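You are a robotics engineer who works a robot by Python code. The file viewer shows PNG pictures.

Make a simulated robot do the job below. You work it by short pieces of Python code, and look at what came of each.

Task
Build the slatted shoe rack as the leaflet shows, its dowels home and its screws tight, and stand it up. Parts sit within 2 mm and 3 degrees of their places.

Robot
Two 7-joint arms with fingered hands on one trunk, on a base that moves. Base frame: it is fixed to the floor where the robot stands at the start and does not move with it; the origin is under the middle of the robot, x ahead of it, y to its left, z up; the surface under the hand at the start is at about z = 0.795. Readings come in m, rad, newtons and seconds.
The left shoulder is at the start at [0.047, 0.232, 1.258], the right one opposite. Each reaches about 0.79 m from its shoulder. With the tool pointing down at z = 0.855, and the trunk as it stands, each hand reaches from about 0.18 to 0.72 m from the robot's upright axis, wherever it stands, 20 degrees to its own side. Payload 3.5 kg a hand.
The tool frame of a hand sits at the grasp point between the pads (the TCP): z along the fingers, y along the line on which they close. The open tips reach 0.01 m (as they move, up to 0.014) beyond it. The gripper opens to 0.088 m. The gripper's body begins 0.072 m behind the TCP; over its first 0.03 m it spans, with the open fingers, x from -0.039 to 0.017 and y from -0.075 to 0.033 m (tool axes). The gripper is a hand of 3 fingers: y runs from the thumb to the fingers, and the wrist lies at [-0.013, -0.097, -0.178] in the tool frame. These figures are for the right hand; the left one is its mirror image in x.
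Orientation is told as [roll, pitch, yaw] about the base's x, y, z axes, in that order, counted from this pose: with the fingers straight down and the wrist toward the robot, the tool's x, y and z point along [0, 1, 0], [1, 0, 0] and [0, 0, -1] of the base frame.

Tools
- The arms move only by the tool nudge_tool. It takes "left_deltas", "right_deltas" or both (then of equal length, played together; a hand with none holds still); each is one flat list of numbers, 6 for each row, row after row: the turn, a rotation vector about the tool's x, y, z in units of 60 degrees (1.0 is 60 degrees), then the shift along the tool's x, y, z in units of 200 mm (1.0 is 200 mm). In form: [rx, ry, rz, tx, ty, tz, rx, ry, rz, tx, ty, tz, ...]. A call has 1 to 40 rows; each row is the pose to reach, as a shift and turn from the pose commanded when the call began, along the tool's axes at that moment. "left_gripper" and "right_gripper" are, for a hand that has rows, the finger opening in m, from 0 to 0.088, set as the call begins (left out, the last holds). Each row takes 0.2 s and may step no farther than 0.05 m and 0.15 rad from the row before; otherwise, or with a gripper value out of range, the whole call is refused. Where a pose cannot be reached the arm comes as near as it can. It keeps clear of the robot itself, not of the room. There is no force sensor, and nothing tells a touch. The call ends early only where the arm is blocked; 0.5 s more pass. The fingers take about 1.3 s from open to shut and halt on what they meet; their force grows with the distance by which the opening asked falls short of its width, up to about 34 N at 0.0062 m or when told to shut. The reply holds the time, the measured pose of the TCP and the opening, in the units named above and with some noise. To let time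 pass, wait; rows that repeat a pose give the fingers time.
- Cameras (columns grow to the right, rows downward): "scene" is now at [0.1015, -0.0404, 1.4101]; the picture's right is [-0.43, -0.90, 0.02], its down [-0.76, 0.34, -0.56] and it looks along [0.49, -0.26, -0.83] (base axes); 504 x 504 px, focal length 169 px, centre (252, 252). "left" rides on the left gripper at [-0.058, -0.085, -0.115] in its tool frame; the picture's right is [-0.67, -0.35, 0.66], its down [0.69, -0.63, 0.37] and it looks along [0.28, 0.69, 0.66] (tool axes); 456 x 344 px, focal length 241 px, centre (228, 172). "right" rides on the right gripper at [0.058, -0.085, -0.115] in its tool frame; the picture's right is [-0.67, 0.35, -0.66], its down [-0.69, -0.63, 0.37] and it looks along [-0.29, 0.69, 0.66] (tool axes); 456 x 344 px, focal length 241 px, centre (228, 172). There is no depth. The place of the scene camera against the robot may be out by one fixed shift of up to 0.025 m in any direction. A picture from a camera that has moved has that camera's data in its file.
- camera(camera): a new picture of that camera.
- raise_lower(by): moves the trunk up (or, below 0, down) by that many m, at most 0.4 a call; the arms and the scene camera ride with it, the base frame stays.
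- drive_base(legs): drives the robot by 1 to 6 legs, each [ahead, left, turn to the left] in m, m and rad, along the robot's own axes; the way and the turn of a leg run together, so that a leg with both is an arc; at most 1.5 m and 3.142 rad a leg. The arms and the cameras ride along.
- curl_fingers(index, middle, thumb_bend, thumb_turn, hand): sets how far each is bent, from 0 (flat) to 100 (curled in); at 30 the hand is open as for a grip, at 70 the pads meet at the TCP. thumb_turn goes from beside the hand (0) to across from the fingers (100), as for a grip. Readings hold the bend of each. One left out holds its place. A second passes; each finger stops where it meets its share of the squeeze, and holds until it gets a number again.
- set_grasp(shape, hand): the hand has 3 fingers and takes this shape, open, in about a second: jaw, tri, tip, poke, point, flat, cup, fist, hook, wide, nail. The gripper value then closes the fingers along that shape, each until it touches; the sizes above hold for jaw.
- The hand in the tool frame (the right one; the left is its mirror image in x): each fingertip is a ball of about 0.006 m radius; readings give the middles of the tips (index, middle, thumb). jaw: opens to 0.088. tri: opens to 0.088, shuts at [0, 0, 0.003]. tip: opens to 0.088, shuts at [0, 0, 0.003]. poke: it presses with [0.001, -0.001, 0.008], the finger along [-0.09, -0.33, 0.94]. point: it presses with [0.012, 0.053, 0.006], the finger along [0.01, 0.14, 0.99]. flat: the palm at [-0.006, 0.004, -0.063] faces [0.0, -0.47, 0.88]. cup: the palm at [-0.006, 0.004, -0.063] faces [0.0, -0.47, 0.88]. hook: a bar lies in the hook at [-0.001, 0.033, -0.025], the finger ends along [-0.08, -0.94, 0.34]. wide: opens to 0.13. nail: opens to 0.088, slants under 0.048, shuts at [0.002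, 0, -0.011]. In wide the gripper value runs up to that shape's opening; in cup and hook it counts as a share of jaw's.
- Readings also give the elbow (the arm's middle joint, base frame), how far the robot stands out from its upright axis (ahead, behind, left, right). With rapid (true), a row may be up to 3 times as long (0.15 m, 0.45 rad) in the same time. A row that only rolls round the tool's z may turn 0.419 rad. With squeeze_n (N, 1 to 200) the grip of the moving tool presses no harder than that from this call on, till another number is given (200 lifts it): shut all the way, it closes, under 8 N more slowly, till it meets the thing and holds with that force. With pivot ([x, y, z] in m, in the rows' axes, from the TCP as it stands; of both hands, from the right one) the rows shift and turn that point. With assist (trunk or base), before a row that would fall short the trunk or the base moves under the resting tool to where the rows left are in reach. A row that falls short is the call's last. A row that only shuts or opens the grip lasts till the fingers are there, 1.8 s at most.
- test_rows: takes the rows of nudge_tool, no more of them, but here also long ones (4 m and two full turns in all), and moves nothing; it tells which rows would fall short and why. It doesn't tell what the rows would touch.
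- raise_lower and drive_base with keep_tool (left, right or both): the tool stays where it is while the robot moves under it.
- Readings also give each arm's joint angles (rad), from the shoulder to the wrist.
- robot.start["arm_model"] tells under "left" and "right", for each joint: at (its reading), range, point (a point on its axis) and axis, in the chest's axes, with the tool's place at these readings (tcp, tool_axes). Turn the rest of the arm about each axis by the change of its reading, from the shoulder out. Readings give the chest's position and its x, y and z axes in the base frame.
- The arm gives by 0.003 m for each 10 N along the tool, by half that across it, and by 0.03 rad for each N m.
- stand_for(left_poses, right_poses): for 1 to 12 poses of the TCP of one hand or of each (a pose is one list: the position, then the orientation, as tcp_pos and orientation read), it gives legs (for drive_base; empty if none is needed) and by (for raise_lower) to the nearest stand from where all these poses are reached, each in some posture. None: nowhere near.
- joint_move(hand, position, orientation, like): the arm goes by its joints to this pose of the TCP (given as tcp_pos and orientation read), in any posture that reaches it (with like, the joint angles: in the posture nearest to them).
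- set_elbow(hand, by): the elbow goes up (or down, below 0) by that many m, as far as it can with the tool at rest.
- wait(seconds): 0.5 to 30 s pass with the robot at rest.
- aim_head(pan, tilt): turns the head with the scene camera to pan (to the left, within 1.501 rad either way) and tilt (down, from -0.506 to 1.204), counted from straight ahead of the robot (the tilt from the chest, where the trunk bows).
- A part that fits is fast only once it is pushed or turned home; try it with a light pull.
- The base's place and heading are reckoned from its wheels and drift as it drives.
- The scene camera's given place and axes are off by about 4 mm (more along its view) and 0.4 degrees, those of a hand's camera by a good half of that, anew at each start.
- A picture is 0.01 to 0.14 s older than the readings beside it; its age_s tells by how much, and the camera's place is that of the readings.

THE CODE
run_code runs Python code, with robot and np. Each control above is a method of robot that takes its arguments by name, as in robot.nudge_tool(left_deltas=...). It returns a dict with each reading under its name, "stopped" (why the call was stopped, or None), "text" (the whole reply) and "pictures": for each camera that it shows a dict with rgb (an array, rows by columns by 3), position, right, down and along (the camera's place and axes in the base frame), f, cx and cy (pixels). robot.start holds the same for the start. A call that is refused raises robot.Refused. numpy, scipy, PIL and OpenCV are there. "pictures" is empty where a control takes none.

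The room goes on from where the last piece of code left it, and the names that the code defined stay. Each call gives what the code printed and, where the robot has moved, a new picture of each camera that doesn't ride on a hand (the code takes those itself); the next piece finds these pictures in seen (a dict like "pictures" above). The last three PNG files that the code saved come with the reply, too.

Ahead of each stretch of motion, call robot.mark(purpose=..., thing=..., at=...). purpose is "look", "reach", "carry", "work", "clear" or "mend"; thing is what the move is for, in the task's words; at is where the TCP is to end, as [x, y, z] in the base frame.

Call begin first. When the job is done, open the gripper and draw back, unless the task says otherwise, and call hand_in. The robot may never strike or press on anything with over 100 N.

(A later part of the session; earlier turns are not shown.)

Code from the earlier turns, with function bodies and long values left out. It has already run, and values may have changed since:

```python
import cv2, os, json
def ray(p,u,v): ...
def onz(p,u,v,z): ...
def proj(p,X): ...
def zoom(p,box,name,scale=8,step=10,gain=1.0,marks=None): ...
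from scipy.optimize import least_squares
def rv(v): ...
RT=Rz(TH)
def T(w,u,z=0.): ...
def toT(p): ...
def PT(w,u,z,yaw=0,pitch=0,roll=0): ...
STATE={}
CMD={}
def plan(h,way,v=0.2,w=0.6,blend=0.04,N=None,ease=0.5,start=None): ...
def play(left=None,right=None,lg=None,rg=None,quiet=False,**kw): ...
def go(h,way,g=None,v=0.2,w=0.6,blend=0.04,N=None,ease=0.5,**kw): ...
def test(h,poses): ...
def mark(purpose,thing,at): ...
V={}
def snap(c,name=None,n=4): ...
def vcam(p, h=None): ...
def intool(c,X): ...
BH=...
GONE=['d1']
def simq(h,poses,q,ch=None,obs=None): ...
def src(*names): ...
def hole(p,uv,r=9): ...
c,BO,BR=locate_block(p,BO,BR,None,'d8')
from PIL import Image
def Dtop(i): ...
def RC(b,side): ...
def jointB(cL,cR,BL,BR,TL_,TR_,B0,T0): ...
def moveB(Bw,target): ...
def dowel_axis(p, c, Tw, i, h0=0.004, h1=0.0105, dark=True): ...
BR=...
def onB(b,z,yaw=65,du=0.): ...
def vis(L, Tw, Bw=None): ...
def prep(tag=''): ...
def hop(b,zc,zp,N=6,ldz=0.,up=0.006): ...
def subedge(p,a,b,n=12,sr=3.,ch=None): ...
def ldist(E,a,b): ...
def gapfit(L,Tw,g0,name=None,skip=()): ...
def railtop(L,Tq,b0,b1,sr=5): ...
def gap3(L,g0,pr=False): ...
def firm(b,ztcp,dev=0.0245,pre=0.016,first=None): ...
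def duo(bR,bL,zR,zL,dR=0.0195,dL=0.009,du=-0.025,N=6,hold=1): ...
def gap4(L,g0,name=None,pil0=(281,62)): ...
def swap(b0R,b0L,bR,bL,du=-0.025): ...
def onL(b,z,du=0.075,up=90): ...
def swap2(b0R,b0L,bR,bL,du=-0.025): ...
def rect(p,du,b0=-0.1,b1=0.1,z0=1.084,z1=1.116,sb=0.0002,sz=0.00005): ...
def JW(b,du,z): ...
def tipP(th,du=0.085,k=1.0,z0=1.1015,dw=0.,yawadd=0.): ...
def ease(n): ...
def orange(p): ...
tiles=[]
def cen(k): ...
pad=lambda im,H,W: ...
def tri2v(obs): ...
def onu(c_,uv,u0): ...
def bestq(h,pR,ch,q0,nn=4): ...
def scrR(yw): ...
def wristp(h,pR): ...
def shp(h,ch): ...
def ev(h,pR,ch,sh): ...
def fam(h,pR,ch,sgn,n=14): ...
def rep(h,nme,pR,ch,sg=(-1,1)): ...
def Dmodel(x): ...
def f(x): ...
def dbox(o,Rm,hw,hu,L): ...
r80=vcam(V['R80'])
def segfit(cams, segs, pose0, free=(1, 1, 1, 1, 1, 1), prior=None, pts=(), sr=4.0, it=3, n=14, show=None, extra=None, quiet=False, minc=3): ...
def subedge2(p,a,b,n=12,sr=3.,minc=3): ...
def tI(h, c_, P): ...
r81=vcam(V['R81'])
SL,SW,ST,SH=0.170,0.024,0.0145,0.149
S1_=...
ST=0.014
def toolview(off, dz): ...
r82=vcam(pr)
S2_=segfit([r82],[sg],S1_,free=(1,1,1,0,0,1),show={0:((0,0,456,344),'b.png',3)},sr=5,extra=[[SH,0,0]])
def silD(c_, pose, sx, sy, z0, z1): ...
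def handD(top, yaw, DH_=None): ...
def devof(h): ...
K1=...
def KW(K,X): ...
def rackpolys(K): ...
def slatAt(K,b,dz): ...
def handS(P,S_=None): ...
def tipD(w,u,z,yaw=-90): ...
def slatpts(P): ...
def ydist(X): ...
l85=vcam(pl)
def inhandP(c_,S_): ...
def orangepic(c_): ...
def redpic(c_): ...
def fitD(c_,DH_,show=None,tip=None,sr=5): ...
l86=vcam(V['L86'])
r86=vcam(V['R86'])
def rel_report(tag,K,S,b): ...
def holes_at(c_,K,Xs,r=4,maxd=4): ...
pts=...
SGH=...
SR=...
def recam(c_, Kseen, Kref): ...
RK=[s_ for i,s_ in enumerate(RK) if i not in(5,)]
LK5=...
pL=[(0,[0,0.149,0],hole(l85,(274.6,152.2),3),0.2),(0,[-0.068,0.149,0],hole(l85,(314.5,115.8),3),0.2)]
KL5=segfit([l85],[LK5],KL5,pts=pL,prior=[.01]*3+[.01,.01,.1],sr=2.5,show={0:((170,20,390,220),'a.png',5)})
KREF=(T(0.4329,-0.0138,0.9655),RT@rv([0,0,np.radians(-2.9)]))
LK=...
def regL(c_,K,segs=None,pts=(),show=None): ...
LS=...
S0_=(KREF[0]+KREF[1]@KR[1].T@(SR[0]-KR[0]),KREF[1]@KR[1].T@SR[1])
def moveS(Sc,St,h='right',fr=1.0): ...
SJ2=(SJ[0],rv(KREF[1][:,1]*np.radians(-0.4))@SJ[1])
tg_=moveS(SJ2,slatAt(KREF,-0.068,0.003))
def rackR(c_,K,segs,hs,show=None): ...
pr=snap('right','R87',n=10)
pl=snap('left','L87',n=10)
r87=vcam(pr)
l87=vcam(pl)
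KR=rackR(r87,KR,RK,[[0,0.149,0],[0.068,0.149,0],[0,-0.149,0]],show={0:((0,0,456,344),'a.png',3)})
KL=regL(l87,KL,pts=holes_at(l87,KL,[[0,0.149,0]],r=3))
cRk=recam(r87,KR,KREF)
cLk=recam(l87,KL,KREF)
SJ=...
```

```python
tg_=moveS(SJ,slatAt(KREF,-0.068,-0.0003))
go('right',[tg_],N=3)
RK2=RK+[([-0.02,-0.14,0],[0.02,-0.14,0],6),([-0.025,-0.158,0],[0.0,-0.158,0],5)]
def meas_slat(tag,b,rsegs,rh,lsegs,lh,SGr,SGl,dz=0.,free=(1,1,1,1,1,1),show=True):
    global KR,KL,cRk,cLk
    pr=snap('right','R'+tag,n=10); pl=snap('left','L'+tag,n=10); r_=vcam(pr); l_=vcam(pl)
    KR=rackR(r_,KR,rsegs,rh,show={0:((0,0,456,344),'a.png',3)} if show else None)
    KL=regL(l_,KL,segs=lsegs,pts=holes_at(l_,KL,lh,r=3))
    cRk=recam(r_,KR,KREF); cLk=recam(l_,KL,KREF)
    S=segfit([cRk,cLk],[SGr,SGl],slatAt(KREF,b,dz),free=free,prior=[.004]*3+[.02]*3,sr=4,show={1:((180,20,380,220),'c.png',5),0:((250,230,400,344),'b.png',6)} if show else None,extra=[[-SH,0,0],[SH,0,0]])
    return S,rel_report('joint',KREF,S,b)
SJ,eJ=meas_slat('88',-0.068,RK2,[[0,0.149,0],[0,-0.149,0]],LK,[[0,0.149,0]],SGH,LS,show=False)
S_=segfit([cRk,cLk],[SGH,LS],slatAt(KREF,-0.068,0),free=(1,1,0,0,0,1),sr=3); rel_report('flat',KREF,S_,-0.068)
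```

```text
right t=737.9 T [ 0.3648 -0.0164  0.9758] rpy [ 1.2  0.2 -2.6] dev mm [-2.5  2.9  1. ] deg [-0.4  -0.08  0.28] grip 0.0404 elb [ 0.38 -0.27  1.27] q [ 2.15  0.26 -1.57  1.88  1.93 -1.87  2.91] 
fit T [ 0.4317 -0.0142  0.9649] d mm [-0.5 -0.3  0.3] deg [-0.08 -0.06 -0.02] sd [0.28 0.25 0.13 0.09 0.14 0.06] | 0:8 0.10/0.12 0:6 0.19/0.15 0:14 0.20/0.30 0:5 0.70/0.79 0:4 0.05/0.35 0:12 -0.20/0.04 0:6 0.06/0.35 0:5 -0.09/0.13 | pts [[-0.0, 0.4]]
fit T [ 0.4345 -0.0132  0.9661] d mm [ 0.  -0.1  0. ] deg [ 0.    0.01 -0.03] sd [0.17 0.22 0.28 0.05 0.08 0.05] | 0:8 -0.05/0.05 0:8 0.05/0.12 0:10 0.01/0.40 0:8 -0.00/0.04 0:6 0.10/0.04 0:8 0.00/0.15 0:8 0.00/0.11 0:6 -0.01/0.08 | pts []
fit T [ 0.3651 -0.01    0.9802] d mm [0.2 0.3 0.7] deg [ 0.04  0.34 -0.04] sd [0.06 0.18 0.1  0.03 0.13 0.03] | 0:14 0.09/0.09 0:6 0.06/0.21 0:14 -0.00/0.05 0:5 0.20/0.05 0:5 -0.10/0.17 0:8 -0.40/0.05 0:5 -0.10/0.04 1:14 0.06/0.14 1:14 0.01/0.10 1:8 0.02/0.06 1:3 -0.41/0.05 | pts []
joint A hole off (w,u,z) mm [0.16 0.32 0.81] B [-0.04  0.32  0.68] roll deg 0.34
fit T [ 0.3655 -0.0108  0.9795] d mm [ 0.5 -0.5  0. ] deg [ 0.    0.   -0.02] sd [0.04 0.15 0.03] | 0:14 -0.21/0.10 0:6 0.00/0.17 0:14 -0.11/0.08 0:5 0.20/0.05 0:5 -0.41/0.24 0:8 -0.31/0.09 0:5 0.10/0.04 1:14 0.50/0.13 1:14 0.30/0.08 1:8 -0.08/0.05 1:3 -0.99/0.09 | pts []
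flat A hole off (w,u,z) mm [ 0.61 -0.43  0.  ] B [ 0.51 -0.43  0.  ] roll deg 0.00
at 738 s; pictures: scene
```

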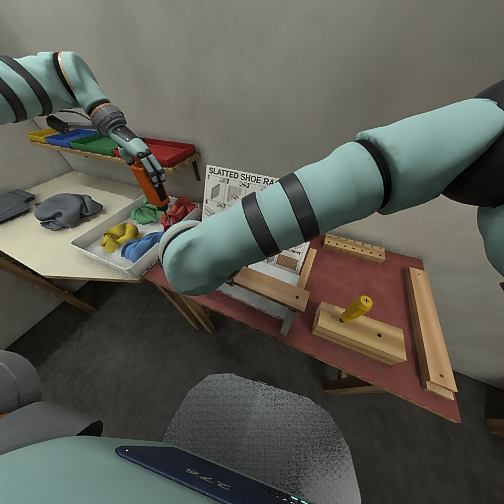

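```python
p0_,R0_=CMD['right']
go('right',[(p0_+[0,0,-0.0013],R0_)],N=2)
mark('clear','first slat',p0_+[0,0,0.05])
play(right=[CMD['right']]*3,rg=0.062)
SGo=[([-0.12,SW,0],[-0.03,SW,0]),([0.115,SW,0],[0.165,SW,0],6),([-0.10,-SW,0],[-0.02,-SW,0]),([0.06,-SW,0],[0.10,-SW,0],5),([SL,0.02,0],[SL,0.005,0],5),([-0.09,-SW,-ST],[-0.02,-SW,-ST],8),([0.06,-SW,-ST],[0.10,-SW,-ST],5)]
SJ,eJ=meas_slat('89',-0.068,RK2,[[0,0.149,0],[0,-0.149,0]],LK,[[0,0.149,0]],SGo,LS,show=True)
S_=segfit([cRk,cLk],[SGo,LS],slatAt(KREF,-0.068,0),free=(1,1,0,0,0,1),sr=3); rel_report('flat',KREF,S_,-0.068)
```

```text
right t=738.5 T [ 0.365  -0.0163  0.9755] rpy [ 1.3  0.1 -2.6] dev mm [-2.3  3.   2. ] deg [-0.29 -0.2   0.28] grip 0.0408 elb [ 0.38 -0.27  1.27] q [ 2.15  0.26 -1.57  1.88  1.93 -1.87  2.91] 
right t=740.0 T [ 0.3663 -0.0183  0.9725] rpy [ 1.2  0.2 -2.6] dev mm [-1.   0.9 -1. ] deg [-0.4  -0.08  0.28] grip 0.0652 elb [ 0.38 -0.27  1.26] q [ 2.15  0.26 -1.57  1.88  1.93 -1.87  2.91] 
fit T [ 0.433  -0.0155  0.9634] d mm [ 1.3 -1.3 -1.5] deg [-0.14 -0.1  -0.03] sd [0.29 0.34 0.15 0.13 0.15 0.07] | 0:7 0.06/0.03 0:6 0.07/0.07 0:14 0.11/0.28 0:5 -0.22/0.93 0:4 -0.11/0.24 0:12 -0.14/0.04 0:6 0.02/0.45 0:5 -0.01/0.12 | pts []
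fit T [ 0.4346 -0.0132  0.9659] d mm [ 0.1 -0.  -0.2] deg [-0.01  0.01  0.  ] sd [0.17 0.23 0.28 0.05 0.08 0.05] | 0:8 -0.10/0.09 0:8 0.10/0.12 0:10 0.01/0.40 0:8 0.04/0.05 0:6 0.11/0.04 0:8 0.00/0.15 0:8 0.00/0.12 0:6 -0.06/0.07 | pts []
fit T [ 0.3654 -0.0096  0.9807] d mm [0.4 0.8 1.2] deg [ 0.09  0.35 -0.03] sd [0.06 0.18 0.1  0.03 0.13 0.03] | 0:14 0.10/0.15 0:6 0.17/0.49 0:14 0.00/0.05 0:5 0.12/0.08 0:5 -0.09/0.10 0:8 -0.40/0.03 0:5 -0.08/0.05 1:14 -0.00/0.13 1:14 0.10/0.11 1:8 -0.01/0.08 1:3 -0.50/0.08 | pts []
joint A hole off (w,u,z) mm [0.37 0.79 1.4 ] B [0.21 0.79 1.03] roll deg 0.35
fit T [ 0.366  -0.0109  0.9795] d mm [ 1.  -0.6  0. ] deg [ 0.    0.   -0.03] sd [0.04 0.16 0.03] | 0:14 -0.46/0.19 0:6 0.04/0.48 0:14 -0.12/0.09 0:5 0.19/0.08 0:5 -0.30/0.08 0:8 -0.22/0.05 0:5 0.19/0.05 1:14 0.79/0.11 1:14 0.49/0.10 1:8 -0.10/0.00 1:3 -1.29/0.05 | pts []
flat A hole off (w,u,z) mm [ 1.13 -0.53  0.  ] B [ 0.98 -0.53  0.  ] roll deg 0.00
at 740 s; pictures: scene, a.png, c.png, b.png
```

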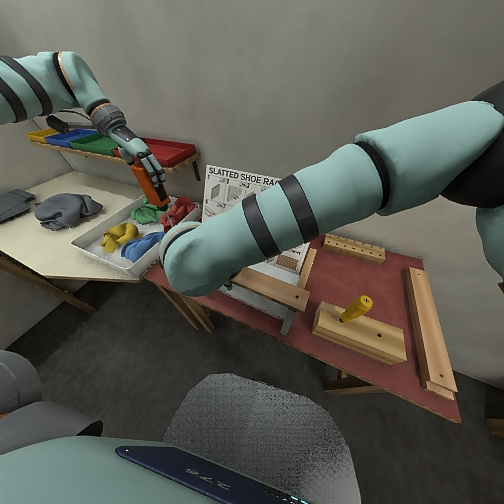

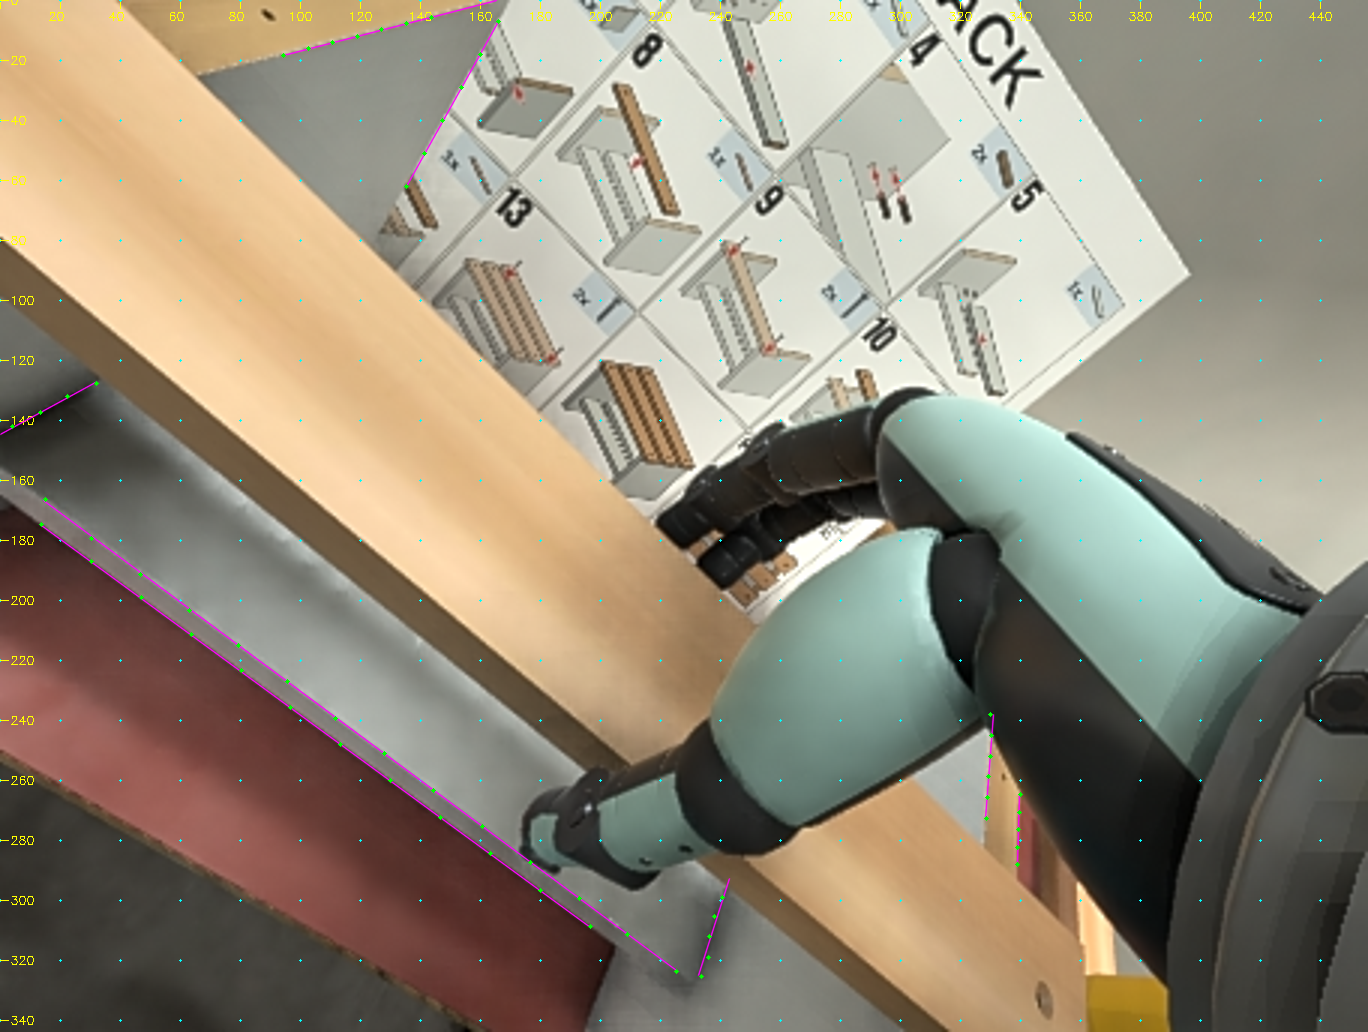

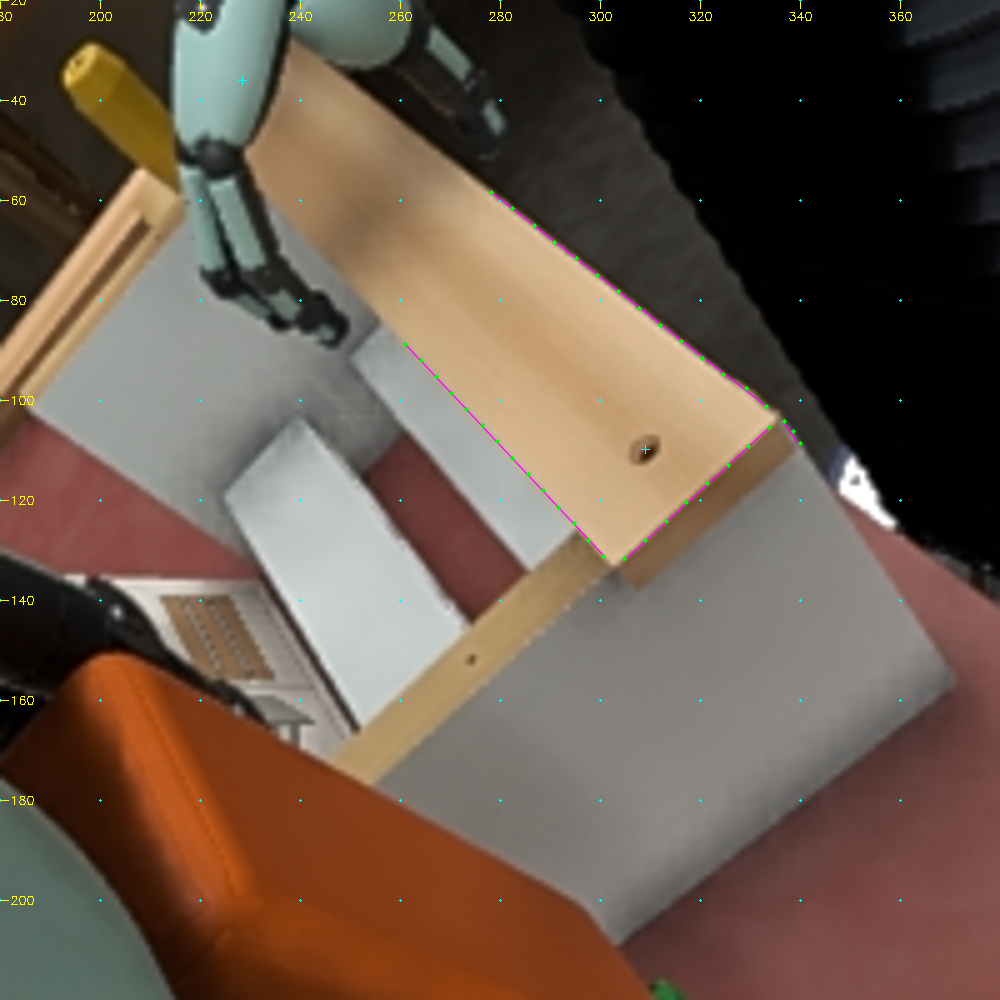

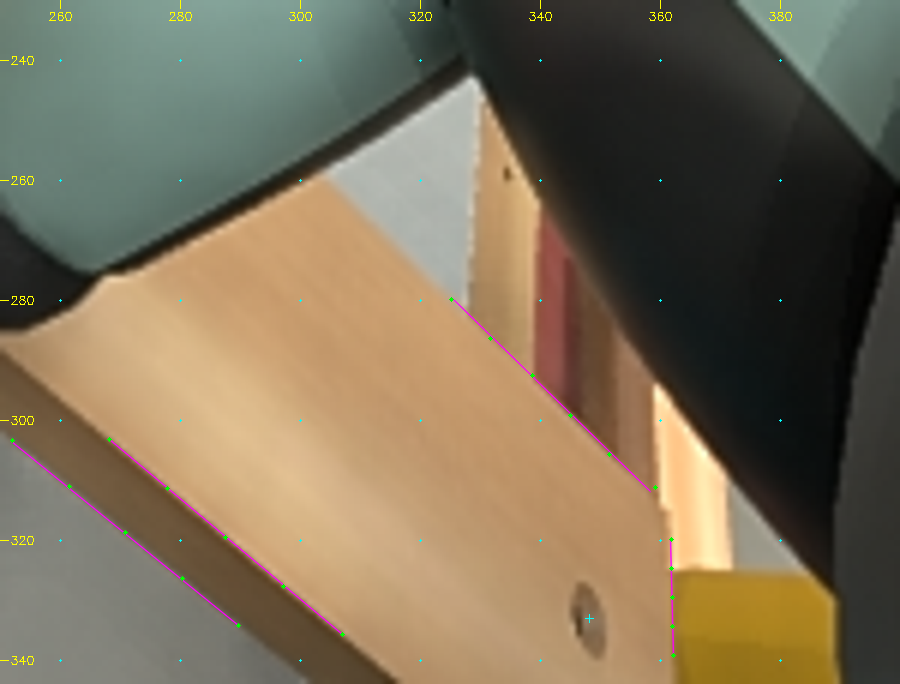

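```python
def zof(c_,P,a,b,z0,sr=3):
    zs=[]
    uv=proj(c_,[KW(P,list(a)+[z0]),KW(P,list(b)+[z0])]); e=subedge2(c_,uv[0],uv[1],n=12,sr=sr,minc=1.5)
    f=lambda z: ldist(e,*proj(c_,[KW(P,list(a)+[z[0]]),KW(P,list(b)+[z[0]])]))
    s=least_squares(f,[z0],x_scale=0.001,loss='soft_l1',f_scale=0.3); return round(s.x[0]*1e3,2),len(e),s.fun.std().round(2)
for c_,P in((r81,S1_),(r82,S2_)):
    print([zof(c_,P,(-0.10,-SW),(-0.02,-SW),z,sr=2.5) for z in(0,-0.0145,-0.029,-0.0435)])
l89=cLk
for st_ in(0.014,0.015):
    ST=st_
    LS2=[([-0.165,-SW,0],[-0.03,-SW,0]),([-0.165,SW,0],[-0.05,SW,0]),([-SL,-0.021,0],[-SL,0.021,0],8),([-SL,-0.021,-ST],[-SL,0.021,-ST],8),([-SL,SW,-0.003],[-SL,SW,-0.011],3)]
    S_=segfit([l89],[LS2],slatAt(KREF,-0.068,0),free=(1,1,0,0,0,1),sr=3); rel_report('left flat %.3f'%ST,KREF,S_,-0.068)
    SGo2=SGo[:5]+[([-0.09,-SW,-ST],[-0.02,-SW,-ST],8),([0.06,-SW,-ST],[0.10,-SW,-ST],5)]
    S_=segfit([cRk],[SGo2],slatAt(KREF,-0.068,0),free=(1,1,0,0,0,1),sr=3); rel_report('right flat',KREF,S_,-0.068)
```

```text
[(np.float64(-0.19), 12, np.float64(0.04)), (np.float64(-14.06), 12, np.float64(0.05)), (np.float64(-27.96), 12, np.float64(0.18)), (np.float64(-42.37), 12, np.float64(0.04))]
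[(np.float64(0.0), 12, np.float64(0.0)), (np.float64(-13.9), 12, np.float64(0.04)), (np.float64(-27.75), 12, np.float64(0.14)), (np.float64(-42.04), 12, np.float64(0.05))]
fit T [ 0.3649 -0.0108  0.9795] d mm [-0.1 -0.5  0. ] deg [ 0.    0.   -0.19] sd [0.23 0.12 0.11] | 0:14 0.09/0.16 0:14 -0.10/0.11 0:8 -0.10/0.05 0:8 0.10/0.10 0:3 0.17/0.05 | pts []
left flat 0.014 A hole off (w,u,z) mm [ 0.42 -0.47  0.  ] B [-0.58 -0.47  0.  ] roll deg 0.00
fit T [ 0.366  -0.0115  0.9795] d mm [ 1.  -1.1  0. ] deg [ 0.    0.   -0.11] sd [0.04 0.23 0.03] | 0:14 -0.30/0.22 0:6 -0.19/0.41 0:14 0.10/0.04 0:5 0.01/0.05 0:5 0.02/0.08 0:8 0.00/0.03 0:5 0.01/0.04 | pts []
right flat A hole off (w,u,z) mm [ 1.38 -1.07  0.  ] B [ 0.79 -1.07  0.  ] roll deg 0.00
fit T [ 0.3651 -0.0104  0.9805] d mm [ 0.1 -0.1  0. ] deg [ 0.    0.   -0.16] sd [0.21 0.2  0.1 ] | 0:14 0.00/0.14 0:14 0.00/0.09 0:8 -0.30/0.03 0:8 0.40/0.09 0:3 0.10/0.00 | pts []
left flat 0.015 A hole off (w,u,z) mm [ 0.48 -0.05  0.  ] B [-0.33 -0.05  0.  ] roll deg 0.00
fit T [ 0.3656 -0.0095  0.9805] d mm [0.6 0.9 0. ] deg [ 0.    0.   -0.07] sd [0.05 0.23 0.04] | 0:14 0.20/0.15 0:6 0.34/0.53 0:14 0.09/0.05 0:5 0.19/0.04 0:5 -0.00/0.09 0:8 -1.00/0.05 0:5 -0.61/0.06 | pts []
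right flat A hole off (w,u,z) mm [0.76 0.89 0.  ] B [0.41 0.89 0.  ] roll deg 0.00
at 740 s; pictures: none, as the robot has not moved
```

```python
ST=0.014
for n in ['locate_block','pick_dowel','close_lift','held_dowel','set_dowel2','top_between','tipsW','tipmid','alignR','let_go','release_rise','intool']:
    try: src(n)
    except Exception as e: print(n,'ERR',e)
print(BH)
```

```text
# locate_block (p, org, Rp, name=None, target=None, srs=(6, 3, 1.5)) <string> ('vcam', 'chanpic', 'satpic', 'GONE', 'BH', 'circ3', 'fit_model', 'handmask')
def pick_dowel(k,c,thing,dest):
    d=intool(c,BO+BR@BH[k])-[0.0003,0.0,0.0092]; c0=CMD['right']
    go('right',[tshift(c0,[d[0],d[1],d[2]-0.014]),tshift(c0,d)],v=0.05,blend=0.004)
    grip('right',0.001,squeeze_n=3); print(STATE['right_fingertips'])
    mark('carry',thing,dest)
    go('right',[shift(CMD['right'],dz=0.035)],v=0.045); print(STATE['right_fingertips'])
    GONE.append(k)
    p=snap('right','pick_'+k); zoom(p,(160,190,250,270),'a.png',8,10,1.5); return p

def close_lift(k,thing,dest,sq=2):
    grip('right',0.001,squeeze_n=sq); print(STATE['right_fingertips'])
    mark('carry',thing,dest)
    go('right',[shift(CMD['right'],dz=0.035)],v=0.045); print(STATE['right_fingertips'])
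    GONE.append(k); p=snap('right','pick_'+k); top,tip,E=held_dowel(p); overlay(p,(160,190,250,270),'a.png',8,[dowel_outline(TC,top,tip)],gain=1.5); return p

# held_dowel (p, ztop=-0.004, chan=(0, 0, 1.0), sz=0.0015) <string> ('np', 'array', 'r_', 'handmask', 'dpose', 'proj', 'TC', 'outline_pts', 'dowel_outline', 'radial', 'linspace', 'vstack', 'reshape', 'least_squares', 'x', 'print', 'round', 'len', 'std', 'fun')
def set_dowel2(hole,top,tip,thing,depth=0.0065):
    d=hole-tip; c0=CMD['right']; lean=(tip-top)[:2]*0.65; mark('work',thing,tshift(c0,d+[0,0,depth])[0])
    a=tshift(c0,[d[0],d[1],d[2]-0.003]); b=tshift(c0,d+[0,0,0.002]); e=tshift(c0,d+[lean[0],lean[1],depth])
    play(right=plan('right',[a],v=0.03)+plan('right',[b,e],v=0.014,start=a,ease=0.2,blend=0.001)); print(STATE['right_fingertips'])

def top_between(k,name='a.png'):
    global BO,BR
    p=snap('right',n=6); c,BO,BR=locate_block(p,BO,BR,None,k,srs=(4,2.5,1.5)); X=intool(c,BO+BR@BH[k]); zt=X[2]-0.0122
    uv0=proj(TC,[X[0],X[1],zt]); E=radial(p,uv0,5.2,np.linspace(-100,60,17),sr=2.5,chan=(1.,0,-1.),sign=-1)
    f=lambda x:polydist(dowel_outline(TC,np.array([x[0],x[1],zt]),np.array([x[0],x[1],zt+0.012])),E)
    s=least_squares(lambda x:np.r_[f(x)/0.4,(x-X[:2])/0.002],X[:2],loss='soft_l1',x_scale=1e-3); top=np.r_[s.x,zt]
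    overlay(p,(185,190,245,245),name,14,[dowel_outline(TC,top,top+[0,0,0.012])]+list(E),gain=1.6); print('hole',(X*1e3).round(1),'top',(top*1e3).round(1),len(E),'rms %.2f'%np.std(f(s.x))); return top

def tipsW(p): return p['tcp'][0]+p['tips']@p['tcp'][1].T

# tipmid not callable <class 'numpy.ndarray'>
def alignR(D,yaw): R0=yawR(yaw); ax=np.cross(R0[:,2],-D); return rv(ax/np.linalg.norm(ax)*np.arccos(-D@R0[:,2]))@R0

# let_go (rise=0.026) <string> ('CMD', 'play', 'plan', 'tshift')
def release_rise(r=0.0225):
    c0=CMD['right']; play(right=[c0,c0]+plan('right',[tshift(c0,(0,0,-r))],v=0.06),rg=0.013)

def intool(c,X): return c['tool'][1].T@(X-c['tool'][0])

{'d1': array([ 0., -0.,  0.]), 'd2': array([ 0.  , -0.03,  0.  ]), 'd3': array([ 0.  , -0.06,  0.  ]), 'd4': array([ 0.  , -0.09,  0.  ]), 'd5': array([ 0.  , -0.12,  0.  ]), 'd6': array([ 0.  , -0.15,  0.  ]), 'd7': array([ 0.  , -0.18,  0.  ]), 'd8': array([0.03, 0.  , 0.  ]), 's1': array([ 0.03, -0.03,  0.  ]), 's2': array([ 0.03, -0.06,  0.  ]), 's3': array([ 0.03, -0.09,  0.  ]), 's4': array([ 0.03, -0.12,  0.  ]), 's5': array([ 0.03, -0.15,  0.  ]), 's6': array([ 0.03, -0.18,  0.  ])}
at 740 s; pictures: none, as the robot has not moved
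```

```python
ks=[k for k in V if k.startswith('pick_')]; print(ks)
print(toT(BO),np.degrees(np.arctan2(*toT(BR[:,0])[[1,0]])),GONE)
best=[]
for k,p in V.items():
    if isinstance(p,dict) and p.get('cam')=='right' and 'tcp' in p:
        try:
            c_=vcam(p); X=np.array([BO+BR@BH[s] for s in('s1','s2','s3','s4','s5','s6')]); uv=proj(c_,X); d=np.linalg.norm(X-c_['position'],axis=1); dep=(X-c_['position'])@c_['along']
            for i in range(6):
                if dep[i]>0 and 10<uv[i,0]<200 and 10<uv[i,1]<330: best.append((d[i],k,i,uv[i].round(0)))
        except Exception as e: pass
best.sort(key=lambda b:b[0]); print(best[:12])
tiles=[]; used=set()
for d,k,i,uv in best:
    if (k,i) in used or sum(1 for a in used if a[1]==i)>=2: continue
    used.add((k,i)); x_,y_=int(uv[0]),int(uv[1]); im=np.array(Image.fromarray(np.clip(V[k]['rgb']*1.4,0,255).astype(np.uint8)).crop((x_-20,y_-25,x_+25,y_+20)).resize((360,360),Image.BICUBIC)); cv2.putText(im,'%s s%d %.2f'%(k,i+1,d),(5,20),0,0.6,(255,255,0),2); tiles.append(im)
    if len(tiles)==8: break
Image.fromarray(np.vstack([np.hstack(tiles[i:i+4]) for i in(0,4)])).save('a.png')
```

```text
['pick_d2', 'pick_d3', 'pick_d4', 'pick_d5', 'pick_d7', 'pick_d6', 'pick_d8']
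Traceback (most recent call last):
  File "code458", line 3, in <module>
    print(toT(BO),np.degrees(np.arctan2(*toT(BR[:,0])[[1,0]])),GONE)
                                             ~~^^^^^
TypeError: list indices must be integers or slices, not tuple
at 740 s; pictures: none, as the robot has not moved
```

```python
px={'d1':(535,340),'d2':(540,378),'d3':(546,417),'d4':(551,459),'d5':(557,503),'d6':(564,549),'d7':(571,596),'d8':(572,350)}
pts=[(0,BH[k],hole(r80,np.array(v)/3,4),0.3) for k,v in px.items()]
BK=segfit([r80],[[]],(T(0.722,-0.22,0.8238),RT.copy()),free=(1,1,1,0,0,1),pts=pts,it=1,prior=[.02,.02,.002,.1,.1,.1])
print([ (k,toT(KW(BK,BH[k])).round(4)) for k in('s1','s6')])
best=[]
for k,p in V.items():
    if isinstance(p,dict) and p.get('cam')=='right' and 'tcp' in p:
        c_=vcam(p); X=np.array([KW(BK,BH[s]) for s in('s1','s2','s3','s4','s5','s6')]); uv=proj(c_,X); d=np.linalg.norm(X-c_['position'],axis=1); dep=(X-c_['position'])@c_['along']
        for i in range(6):
            if dep[i]>0 and 10<uv[i,0]<205 and 10<uv[i,1]<330: best.append((round(d[i],3),k,i,uv[i].round(0)))
best.sort(key=lambda b:b[0]); print(best[:8])
tiles=[]; used=set()
for d,k,i,uv in best:
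    if (k,i) in used or sum(1 for a in used if a[1]==i)>=2: continue
    used.add((k,i)); x_,y_=int(uv[0]),int(uv[1]); im=np.array(Image.fromarray(np.clip(V[k]['rgb']*1.4,0,255).astype(np.uint8)).crop((x_-25,y_-30,x_+35,y_+30)).resize((360,360),Image.BICUBIC)); cv2.putText(im,'%s s%d %.2f'%(k,i+1,d),(5,20),0,0.6,(255,255,0),2); tiles.append(im)
    if len(tiles)==8: break
Image.fromarray(np.vstack([np.hstack(tiles[i:i+4]) for i in(0,4)])).save('a.png')
```

```text
fit T [ 0.7184 -0.2262  0.8227] d mm [-3.6 -6.2 -1.1] deg [ 0.   0.  -0.1] sd [0.83 0.7  1.17 0.22] |  | pts [[-0.1, -0.0], [-0.0, -0.0], [-0.0, 0.1], [0.0, 0.1], [0.0, -0.1], [0.1, -0.0], [-0.1, 0.1], [0.2, -0.1]]
[('s1', array([ 0.7483, -0.2562,  0.8227])), ('s6', array([ 0.7481, -0.4062,  0.8227]))]
[(np.float64(0.187), 'R57', 0, array([197., 273.])), (np.float64(0.196), 'pick_d8', 0, array([192., 285.])), (np.float64(0.202), 'pick_d7', 4, array([184., 195.])), (np.float64(0.204), 'pick_d7', 3, array([165., 164.])), (np.float64(0.205), 'pick_d5', 3, array([204., 233.])), (np.float64(0.205), 'pick_d7', 5, array([203., 226.])), (np.float64(0.205), 'pick_d6', 3, array([185., 193.])), (np.float64(0.206), 'pick_d5', 2, array([192., 199.]))]
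at 740 s; pictures: a.png
```

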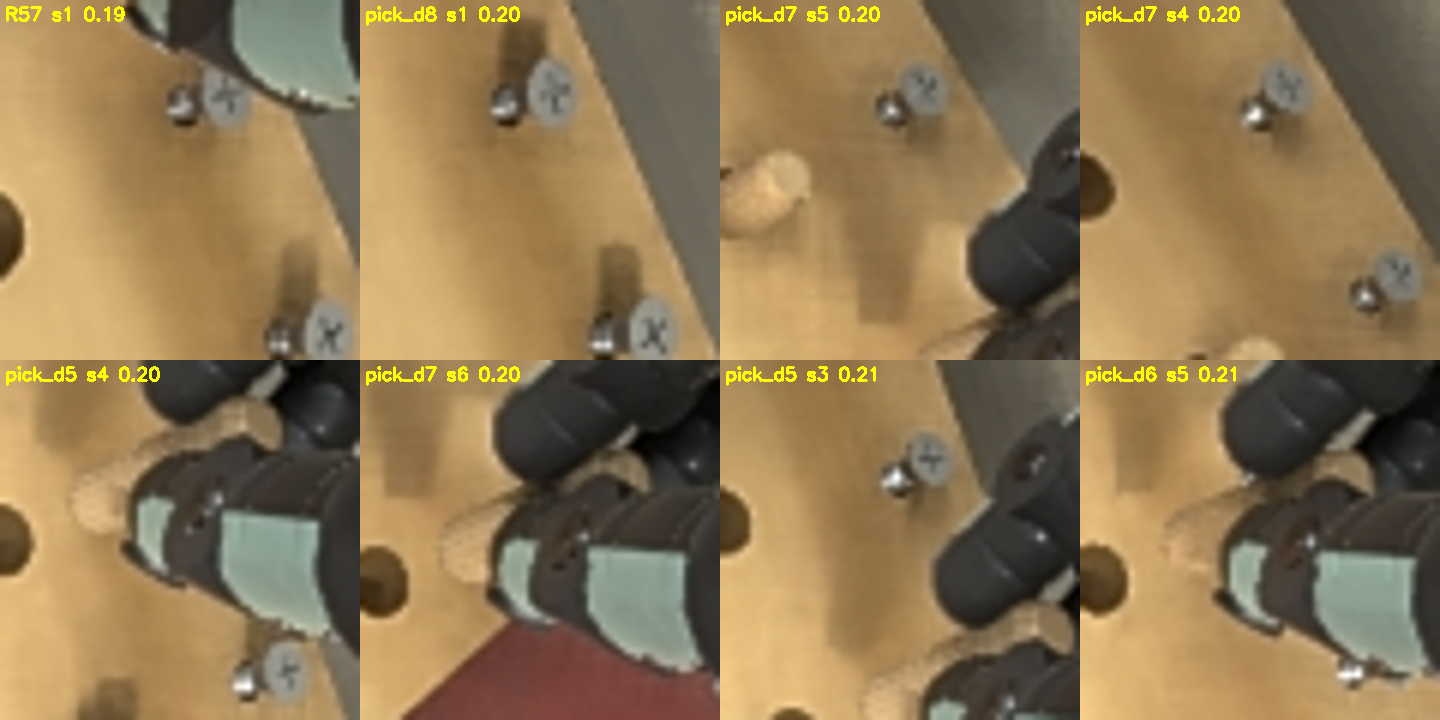

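```python
def tile2px(k,i,tx,ty):
    uv=[b[3] for b in best if b[1]==k and b[2]==i][0]; return (int(uv[0])-25+tx/6.,int(uv[1])-30+ty/6.)
for k,i,hb,hh in [('pick_d8',0,(508-360,105),(553-360,93)),('pick_d7',4,(894-720,109),(924-720,89)),('pick_d7',3,(1259-1080,113),(1289-1080,87)),('pick_d5',3,(247,681-360),(285,669-360)),('pick_d5',2,(898-720,479-360),(930-720,458-360))]:
    c_=vcam(V[k]); Hb=onz(c_,*tile2px(k,i,*hb),0.8238); o,d=ray(c_,*tile2px(k,i,*hh)); t=((Hb-o)[:2]@d[:2])/(d[:2]@d[:2]); X=o+t*d
    print(k,i,'proud %.1f'%((X[2]-0.8238)*1e3),'side %.1f'%(np.linalg.norm((X-Hb)[:2])*1e3),'view deg %.0f'%np.degrees(np.arccos(-d[2])),'mm/px %.2f'%((X-o)@c_['along']/241*1e3))
for k in ks: print(k,np.round(V[k]['tips']*1e3,1).tolist())
zoom(V['pick_d7'],(150,140,260,260),'a.png',scale=9,gain=1.6)
```

```text
pick_d8 0 proud 8.7 side 0.3 view deg 40 mm/px 0.72
pick_d7 4 proud 7.8 side 0.2 view deg 40 mm/px 0.82
pick_d7 3 proud 8.4 side 0.1 view deg 41 mm/px 0.82
pick_d5 3 proud 8.1 side 0.5 view deg 42 mm/px 0.80
pick_d5 2 proud 8.2 side 0.4 view deg 42 mm/px 0.84
pick_d2 [[7.2, 7.1, 2.9], [-6.8, 7.9, 3.6], [-0.2, -6.6, 2.4]]
pick_d3 [[8.0, 2.8, 4.4], [-6.9, 6.3, 4.1], [0.0, -7.6, 2.9]]
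pick_d4 [[7.5, 0.7, 3.3], [-8.4, 6.9, 4.0], [0.0, -6.3, 3.7]]
pick_d5 [[7.1, 6.9, 3.3], [-6.8, 6.5, 3.2], [0.4, -6.6, 1.9]]
pick_d7 [[6.4, 4.8, 4.2], [-7.7, 6.6, 2.8], [0.4, -6.8, 3.6]]
pick_d6 [[8.7, 6.4, 3.5], [-6.8, 7.6, 2.6], [0.6, -6.0, 3.7]]
pick_d8 [[6.3, 4.3, 2.4], [-7.9, 5.0, 2.8], [0.2, -9.8, 3.4]]
at 740 s; pictures: a.png
```

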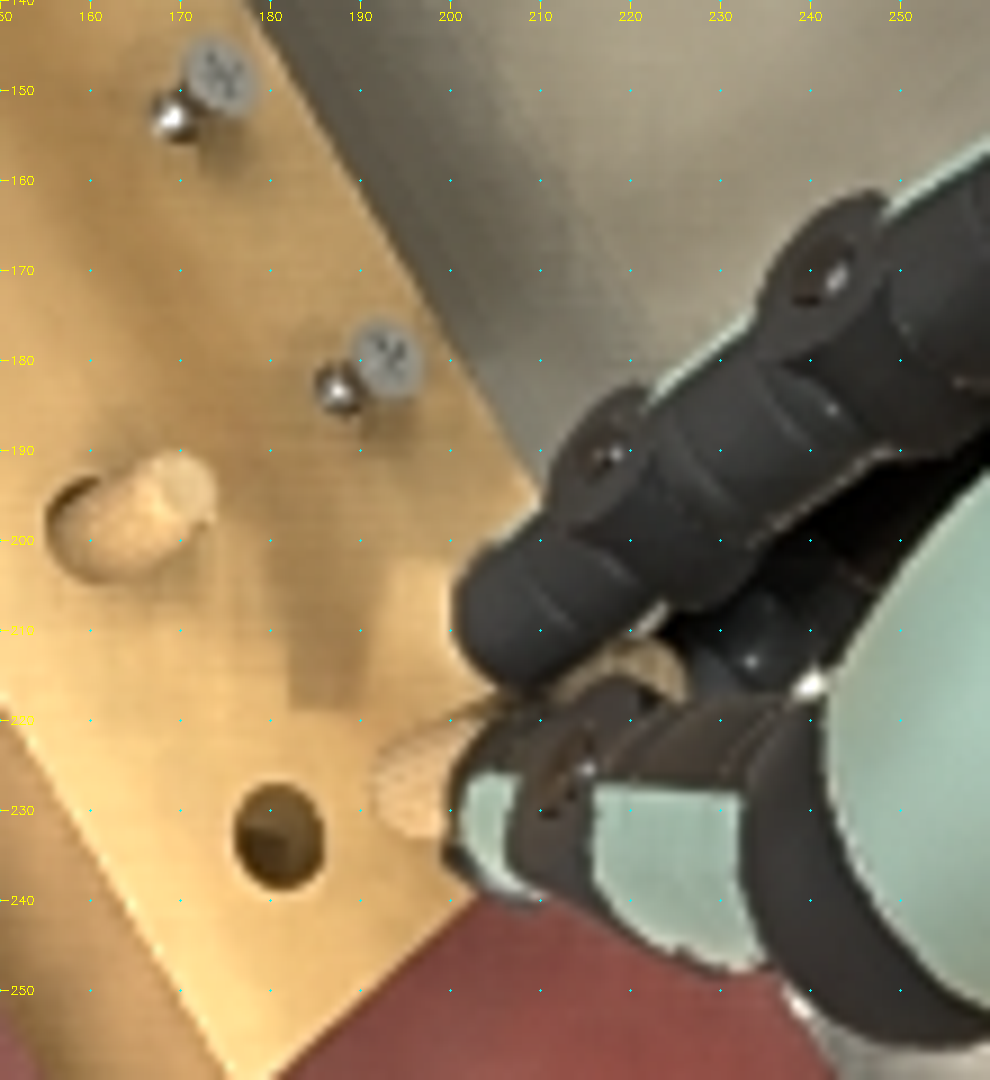

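```python
def overScrew(k,h,yaw=30): 
    Rm=scrR(yaw); return (KW(BK,BH[k])+np.array([0,0,0.009])-Rm[:,2]*h,Rm)
p0_,R0_=CMD['right']
hv=overScrew('s1',0.024)
PR0=plan('right',[(p0_+[0,0,0.03],R0_)],N=2)
PR=plan('right',[(p0_+[0,0,0.035],R0_),PT(0.44,-0.13,1.035,8),(T(0.56,-0.25,1.01),scrR(22)),(T(0.71,-0.26,0.915),scrR(30)),hv],v=0.22,blend=0.04)
print(len(PR),[toT(p_[0]).round(3).tolist() for p_ in PR[:4]])
OBS2={'yellow':(T(0.397,-0.285,0.86),T(0.397,-0.285,0.98),0.015),'A':(T(0.345,0.14,0.955),T(0.535,0.13,0.955),0.012),'B':(T(0.33,-0.16,0.955),T(0.52,-0.17,0.955),0.012)}
print(simq('right',PR[3:],np.array(STATE['right_joint angles']),obs=OBS2))
r=test('right',PR)
```

```text
16 [[0.367, -0.019, 0.982], [0.371, -0.025, 1.004], [0.392, -0.057, 1.017], [0.415, -0.092, 1.026]]
(array([ 1.35250793,  0.75717312, -1.24921229,  1.02416218,  1.43049973,
       -0.78636459,  0.50627129]), {'e': 0.0, 'm': 0.327, 'yellow': 0.099, 'A': 0.212, 'B': 0.044, 'leaf': 0.069, 'body': 0.122}, array([ 0.42, -0.47,  1.09]))
every row is in reach
right fingertips at the last pose, as now bent (base frame): [[0.674, -0.444, 0.855], [0.677, -0.459, 0.857], [0.603, -0.469, 0.851]]
at 740 s; pictures: scene
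```

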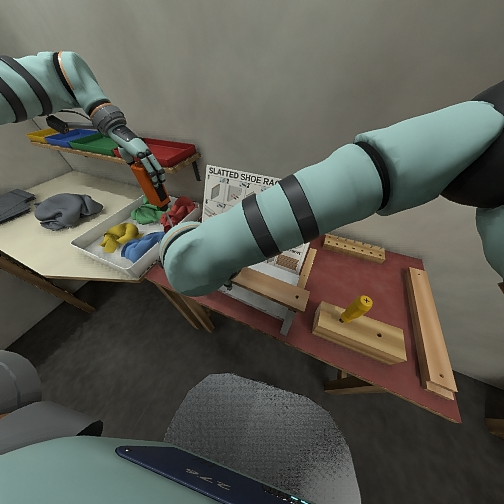

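```python
go('right',[(p0_+[0,0,0.035],R0_)],N=3)
PR=plan('right',[PT(0.44,-0.13,1.035,8),(T(0.56,-0.25,1.01),scrR(22)),(T(0.71,-0.26,0.915),scrR(30)),hv],v=0.22,blend=0.04)
mark('reach','first screw',hv[0])
play(right=PR,rg=0.016)
pr=snap('right','R90',n=10); r90=vcam(pr)
def blockfit(c_,B0,ks_,show=None):
    pts=holes_at(c_,B0,[BH[k] for k in ks_],r=7,maxd=9); print(len(pts))
    return segfit([c_],[[]],B0,free=(1,1,1,0,0,1),pts=pts,it=1,prior=[.005,.005,.002,.1,.1,.01],show=show,extra=[BH[k]+[0,0,0.0082] for k in('s1','s2','s3','s4','s5','s6')])
Image.fromarray(np.clip(pr['rgb']*1.2,0,255).astype(np.uint8)).resize((1368,1032),Image.BICUBIC).save('r.png')
print(proj(r90,[KW(BK,BH[k]) for k in('d1','d2','d3','d4','d8','s1','s2')]).round(1),STATE['right_fingertips'])
```

```text
right t=741.0 T [ 0.3673 -0.0167  1.009 ] rpy [ 1.2  0.2 -2.6] dev mm [0.1 2.5 0.5] deg [-0.4  -0.08  0.28] grip 0.0652 elb [ 0.37 -0.28  1.29] q [ 2.21  0.3  -1.53  1.87  2.01 -1.88  2.86] 
right t=745.1 T [ 0.7462 -0.2544  0.8585] rpy [-2.7 -4.2 30. ] dev mm [-0.1  1.9  2.9] deg [-0.21 -0.02 -0.1 ] grip 0.0142 elb [ 0.42 -0.48  1.08] q [ 1.34  0.76 -1.22  1.06  1.39 -0.82  0.55] 
[[135.7 207.2]
 [152.9 251. ]
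 [170.8 296.5]
 [189.4 343.9]
 [171.3 195.8]
 [186.7 233.4]
 [202.7 272.3]] [[0.0077, 0.0139, 0.0041], [-0.0073, 0.0137, 0.0034], [-0.0003, -0.0144, 0.0034]]
at 745 s; pictures: scene, r.png
```

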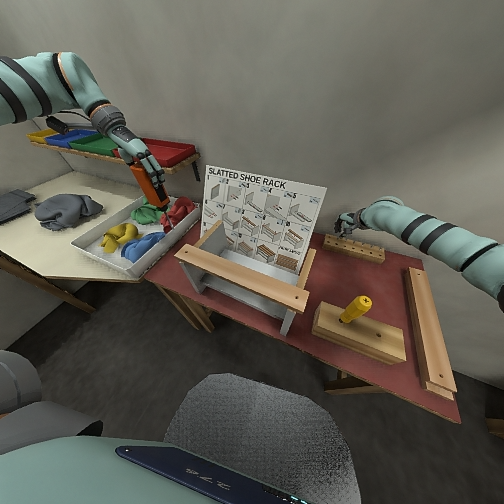

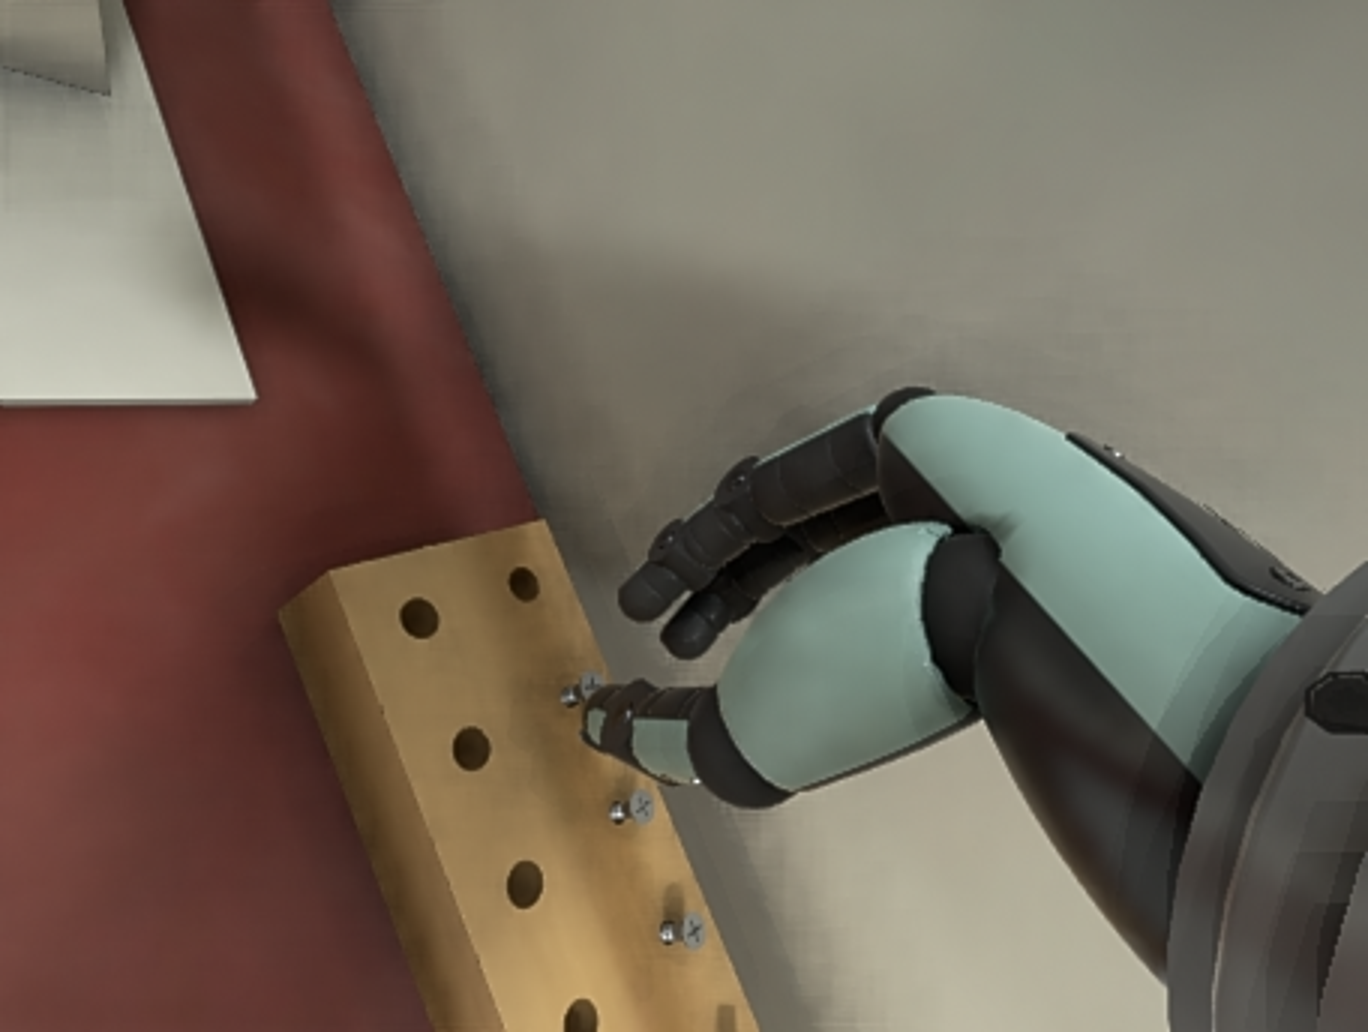

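```python
BK1=blockfit(r90,BK,['d1','d2','d3','d8'],show={0:((110,170,260,330),'a.png',6)})
X=intool(r90,KW(BK1,BH['s1'])); print('s1 hole in tool',X.round(4))
# wall from the table's far edge
e=subedge2(r90,(115,12),(172,160),n=12,sr=5); Wl=np.array([toT(onz(r90,*m,0.7955)) for m in e]); print(Wl[[0,5,-1]].round(4), 'screw',toT(KW(BK1,BH['s1'])).round(4))
print([toT(r90['tool'][0]+r90['tool'][1]@np.array(p_)).round(4) for p_ in([-0.007,0.043,-0.045],[-0.014,0.04,-0.045],[-0.02,0.033,-0.075],[-0.039,0.0,-0.10])])
```

```text
4
fit T [ 0.7198 -0.2265  0.8249] d mm [ 1.4 -0.4  2.2] deg [ 0.    0.   -0.32] sd [0.35 0.1  0.48 0.19] |  | pts [[-0.2, -0.1], [-0.0, 0.2], [0.1, -0.2], [0.2, 0.1]]
s1 hole in tool [-0.0022 -0.0007  0.0338]
[[ 0.793  -0.021   0.7955]
 [ 0.7924 -0.1006  0.7955]
 [ 0.7906 -0.1897  0.7955]] screw [ 0.7496 -0.2568  0.8249]
[array([ 0.7828, -0.2388,  0.9068]), array([ 0.7837, -0.2464,  0.9069]), array([ 0.778 , -0.2549,  0.9366]), array([ 0.7568, -0.2877,  0.96  ])]
at 745 s; pictures: a.png
```

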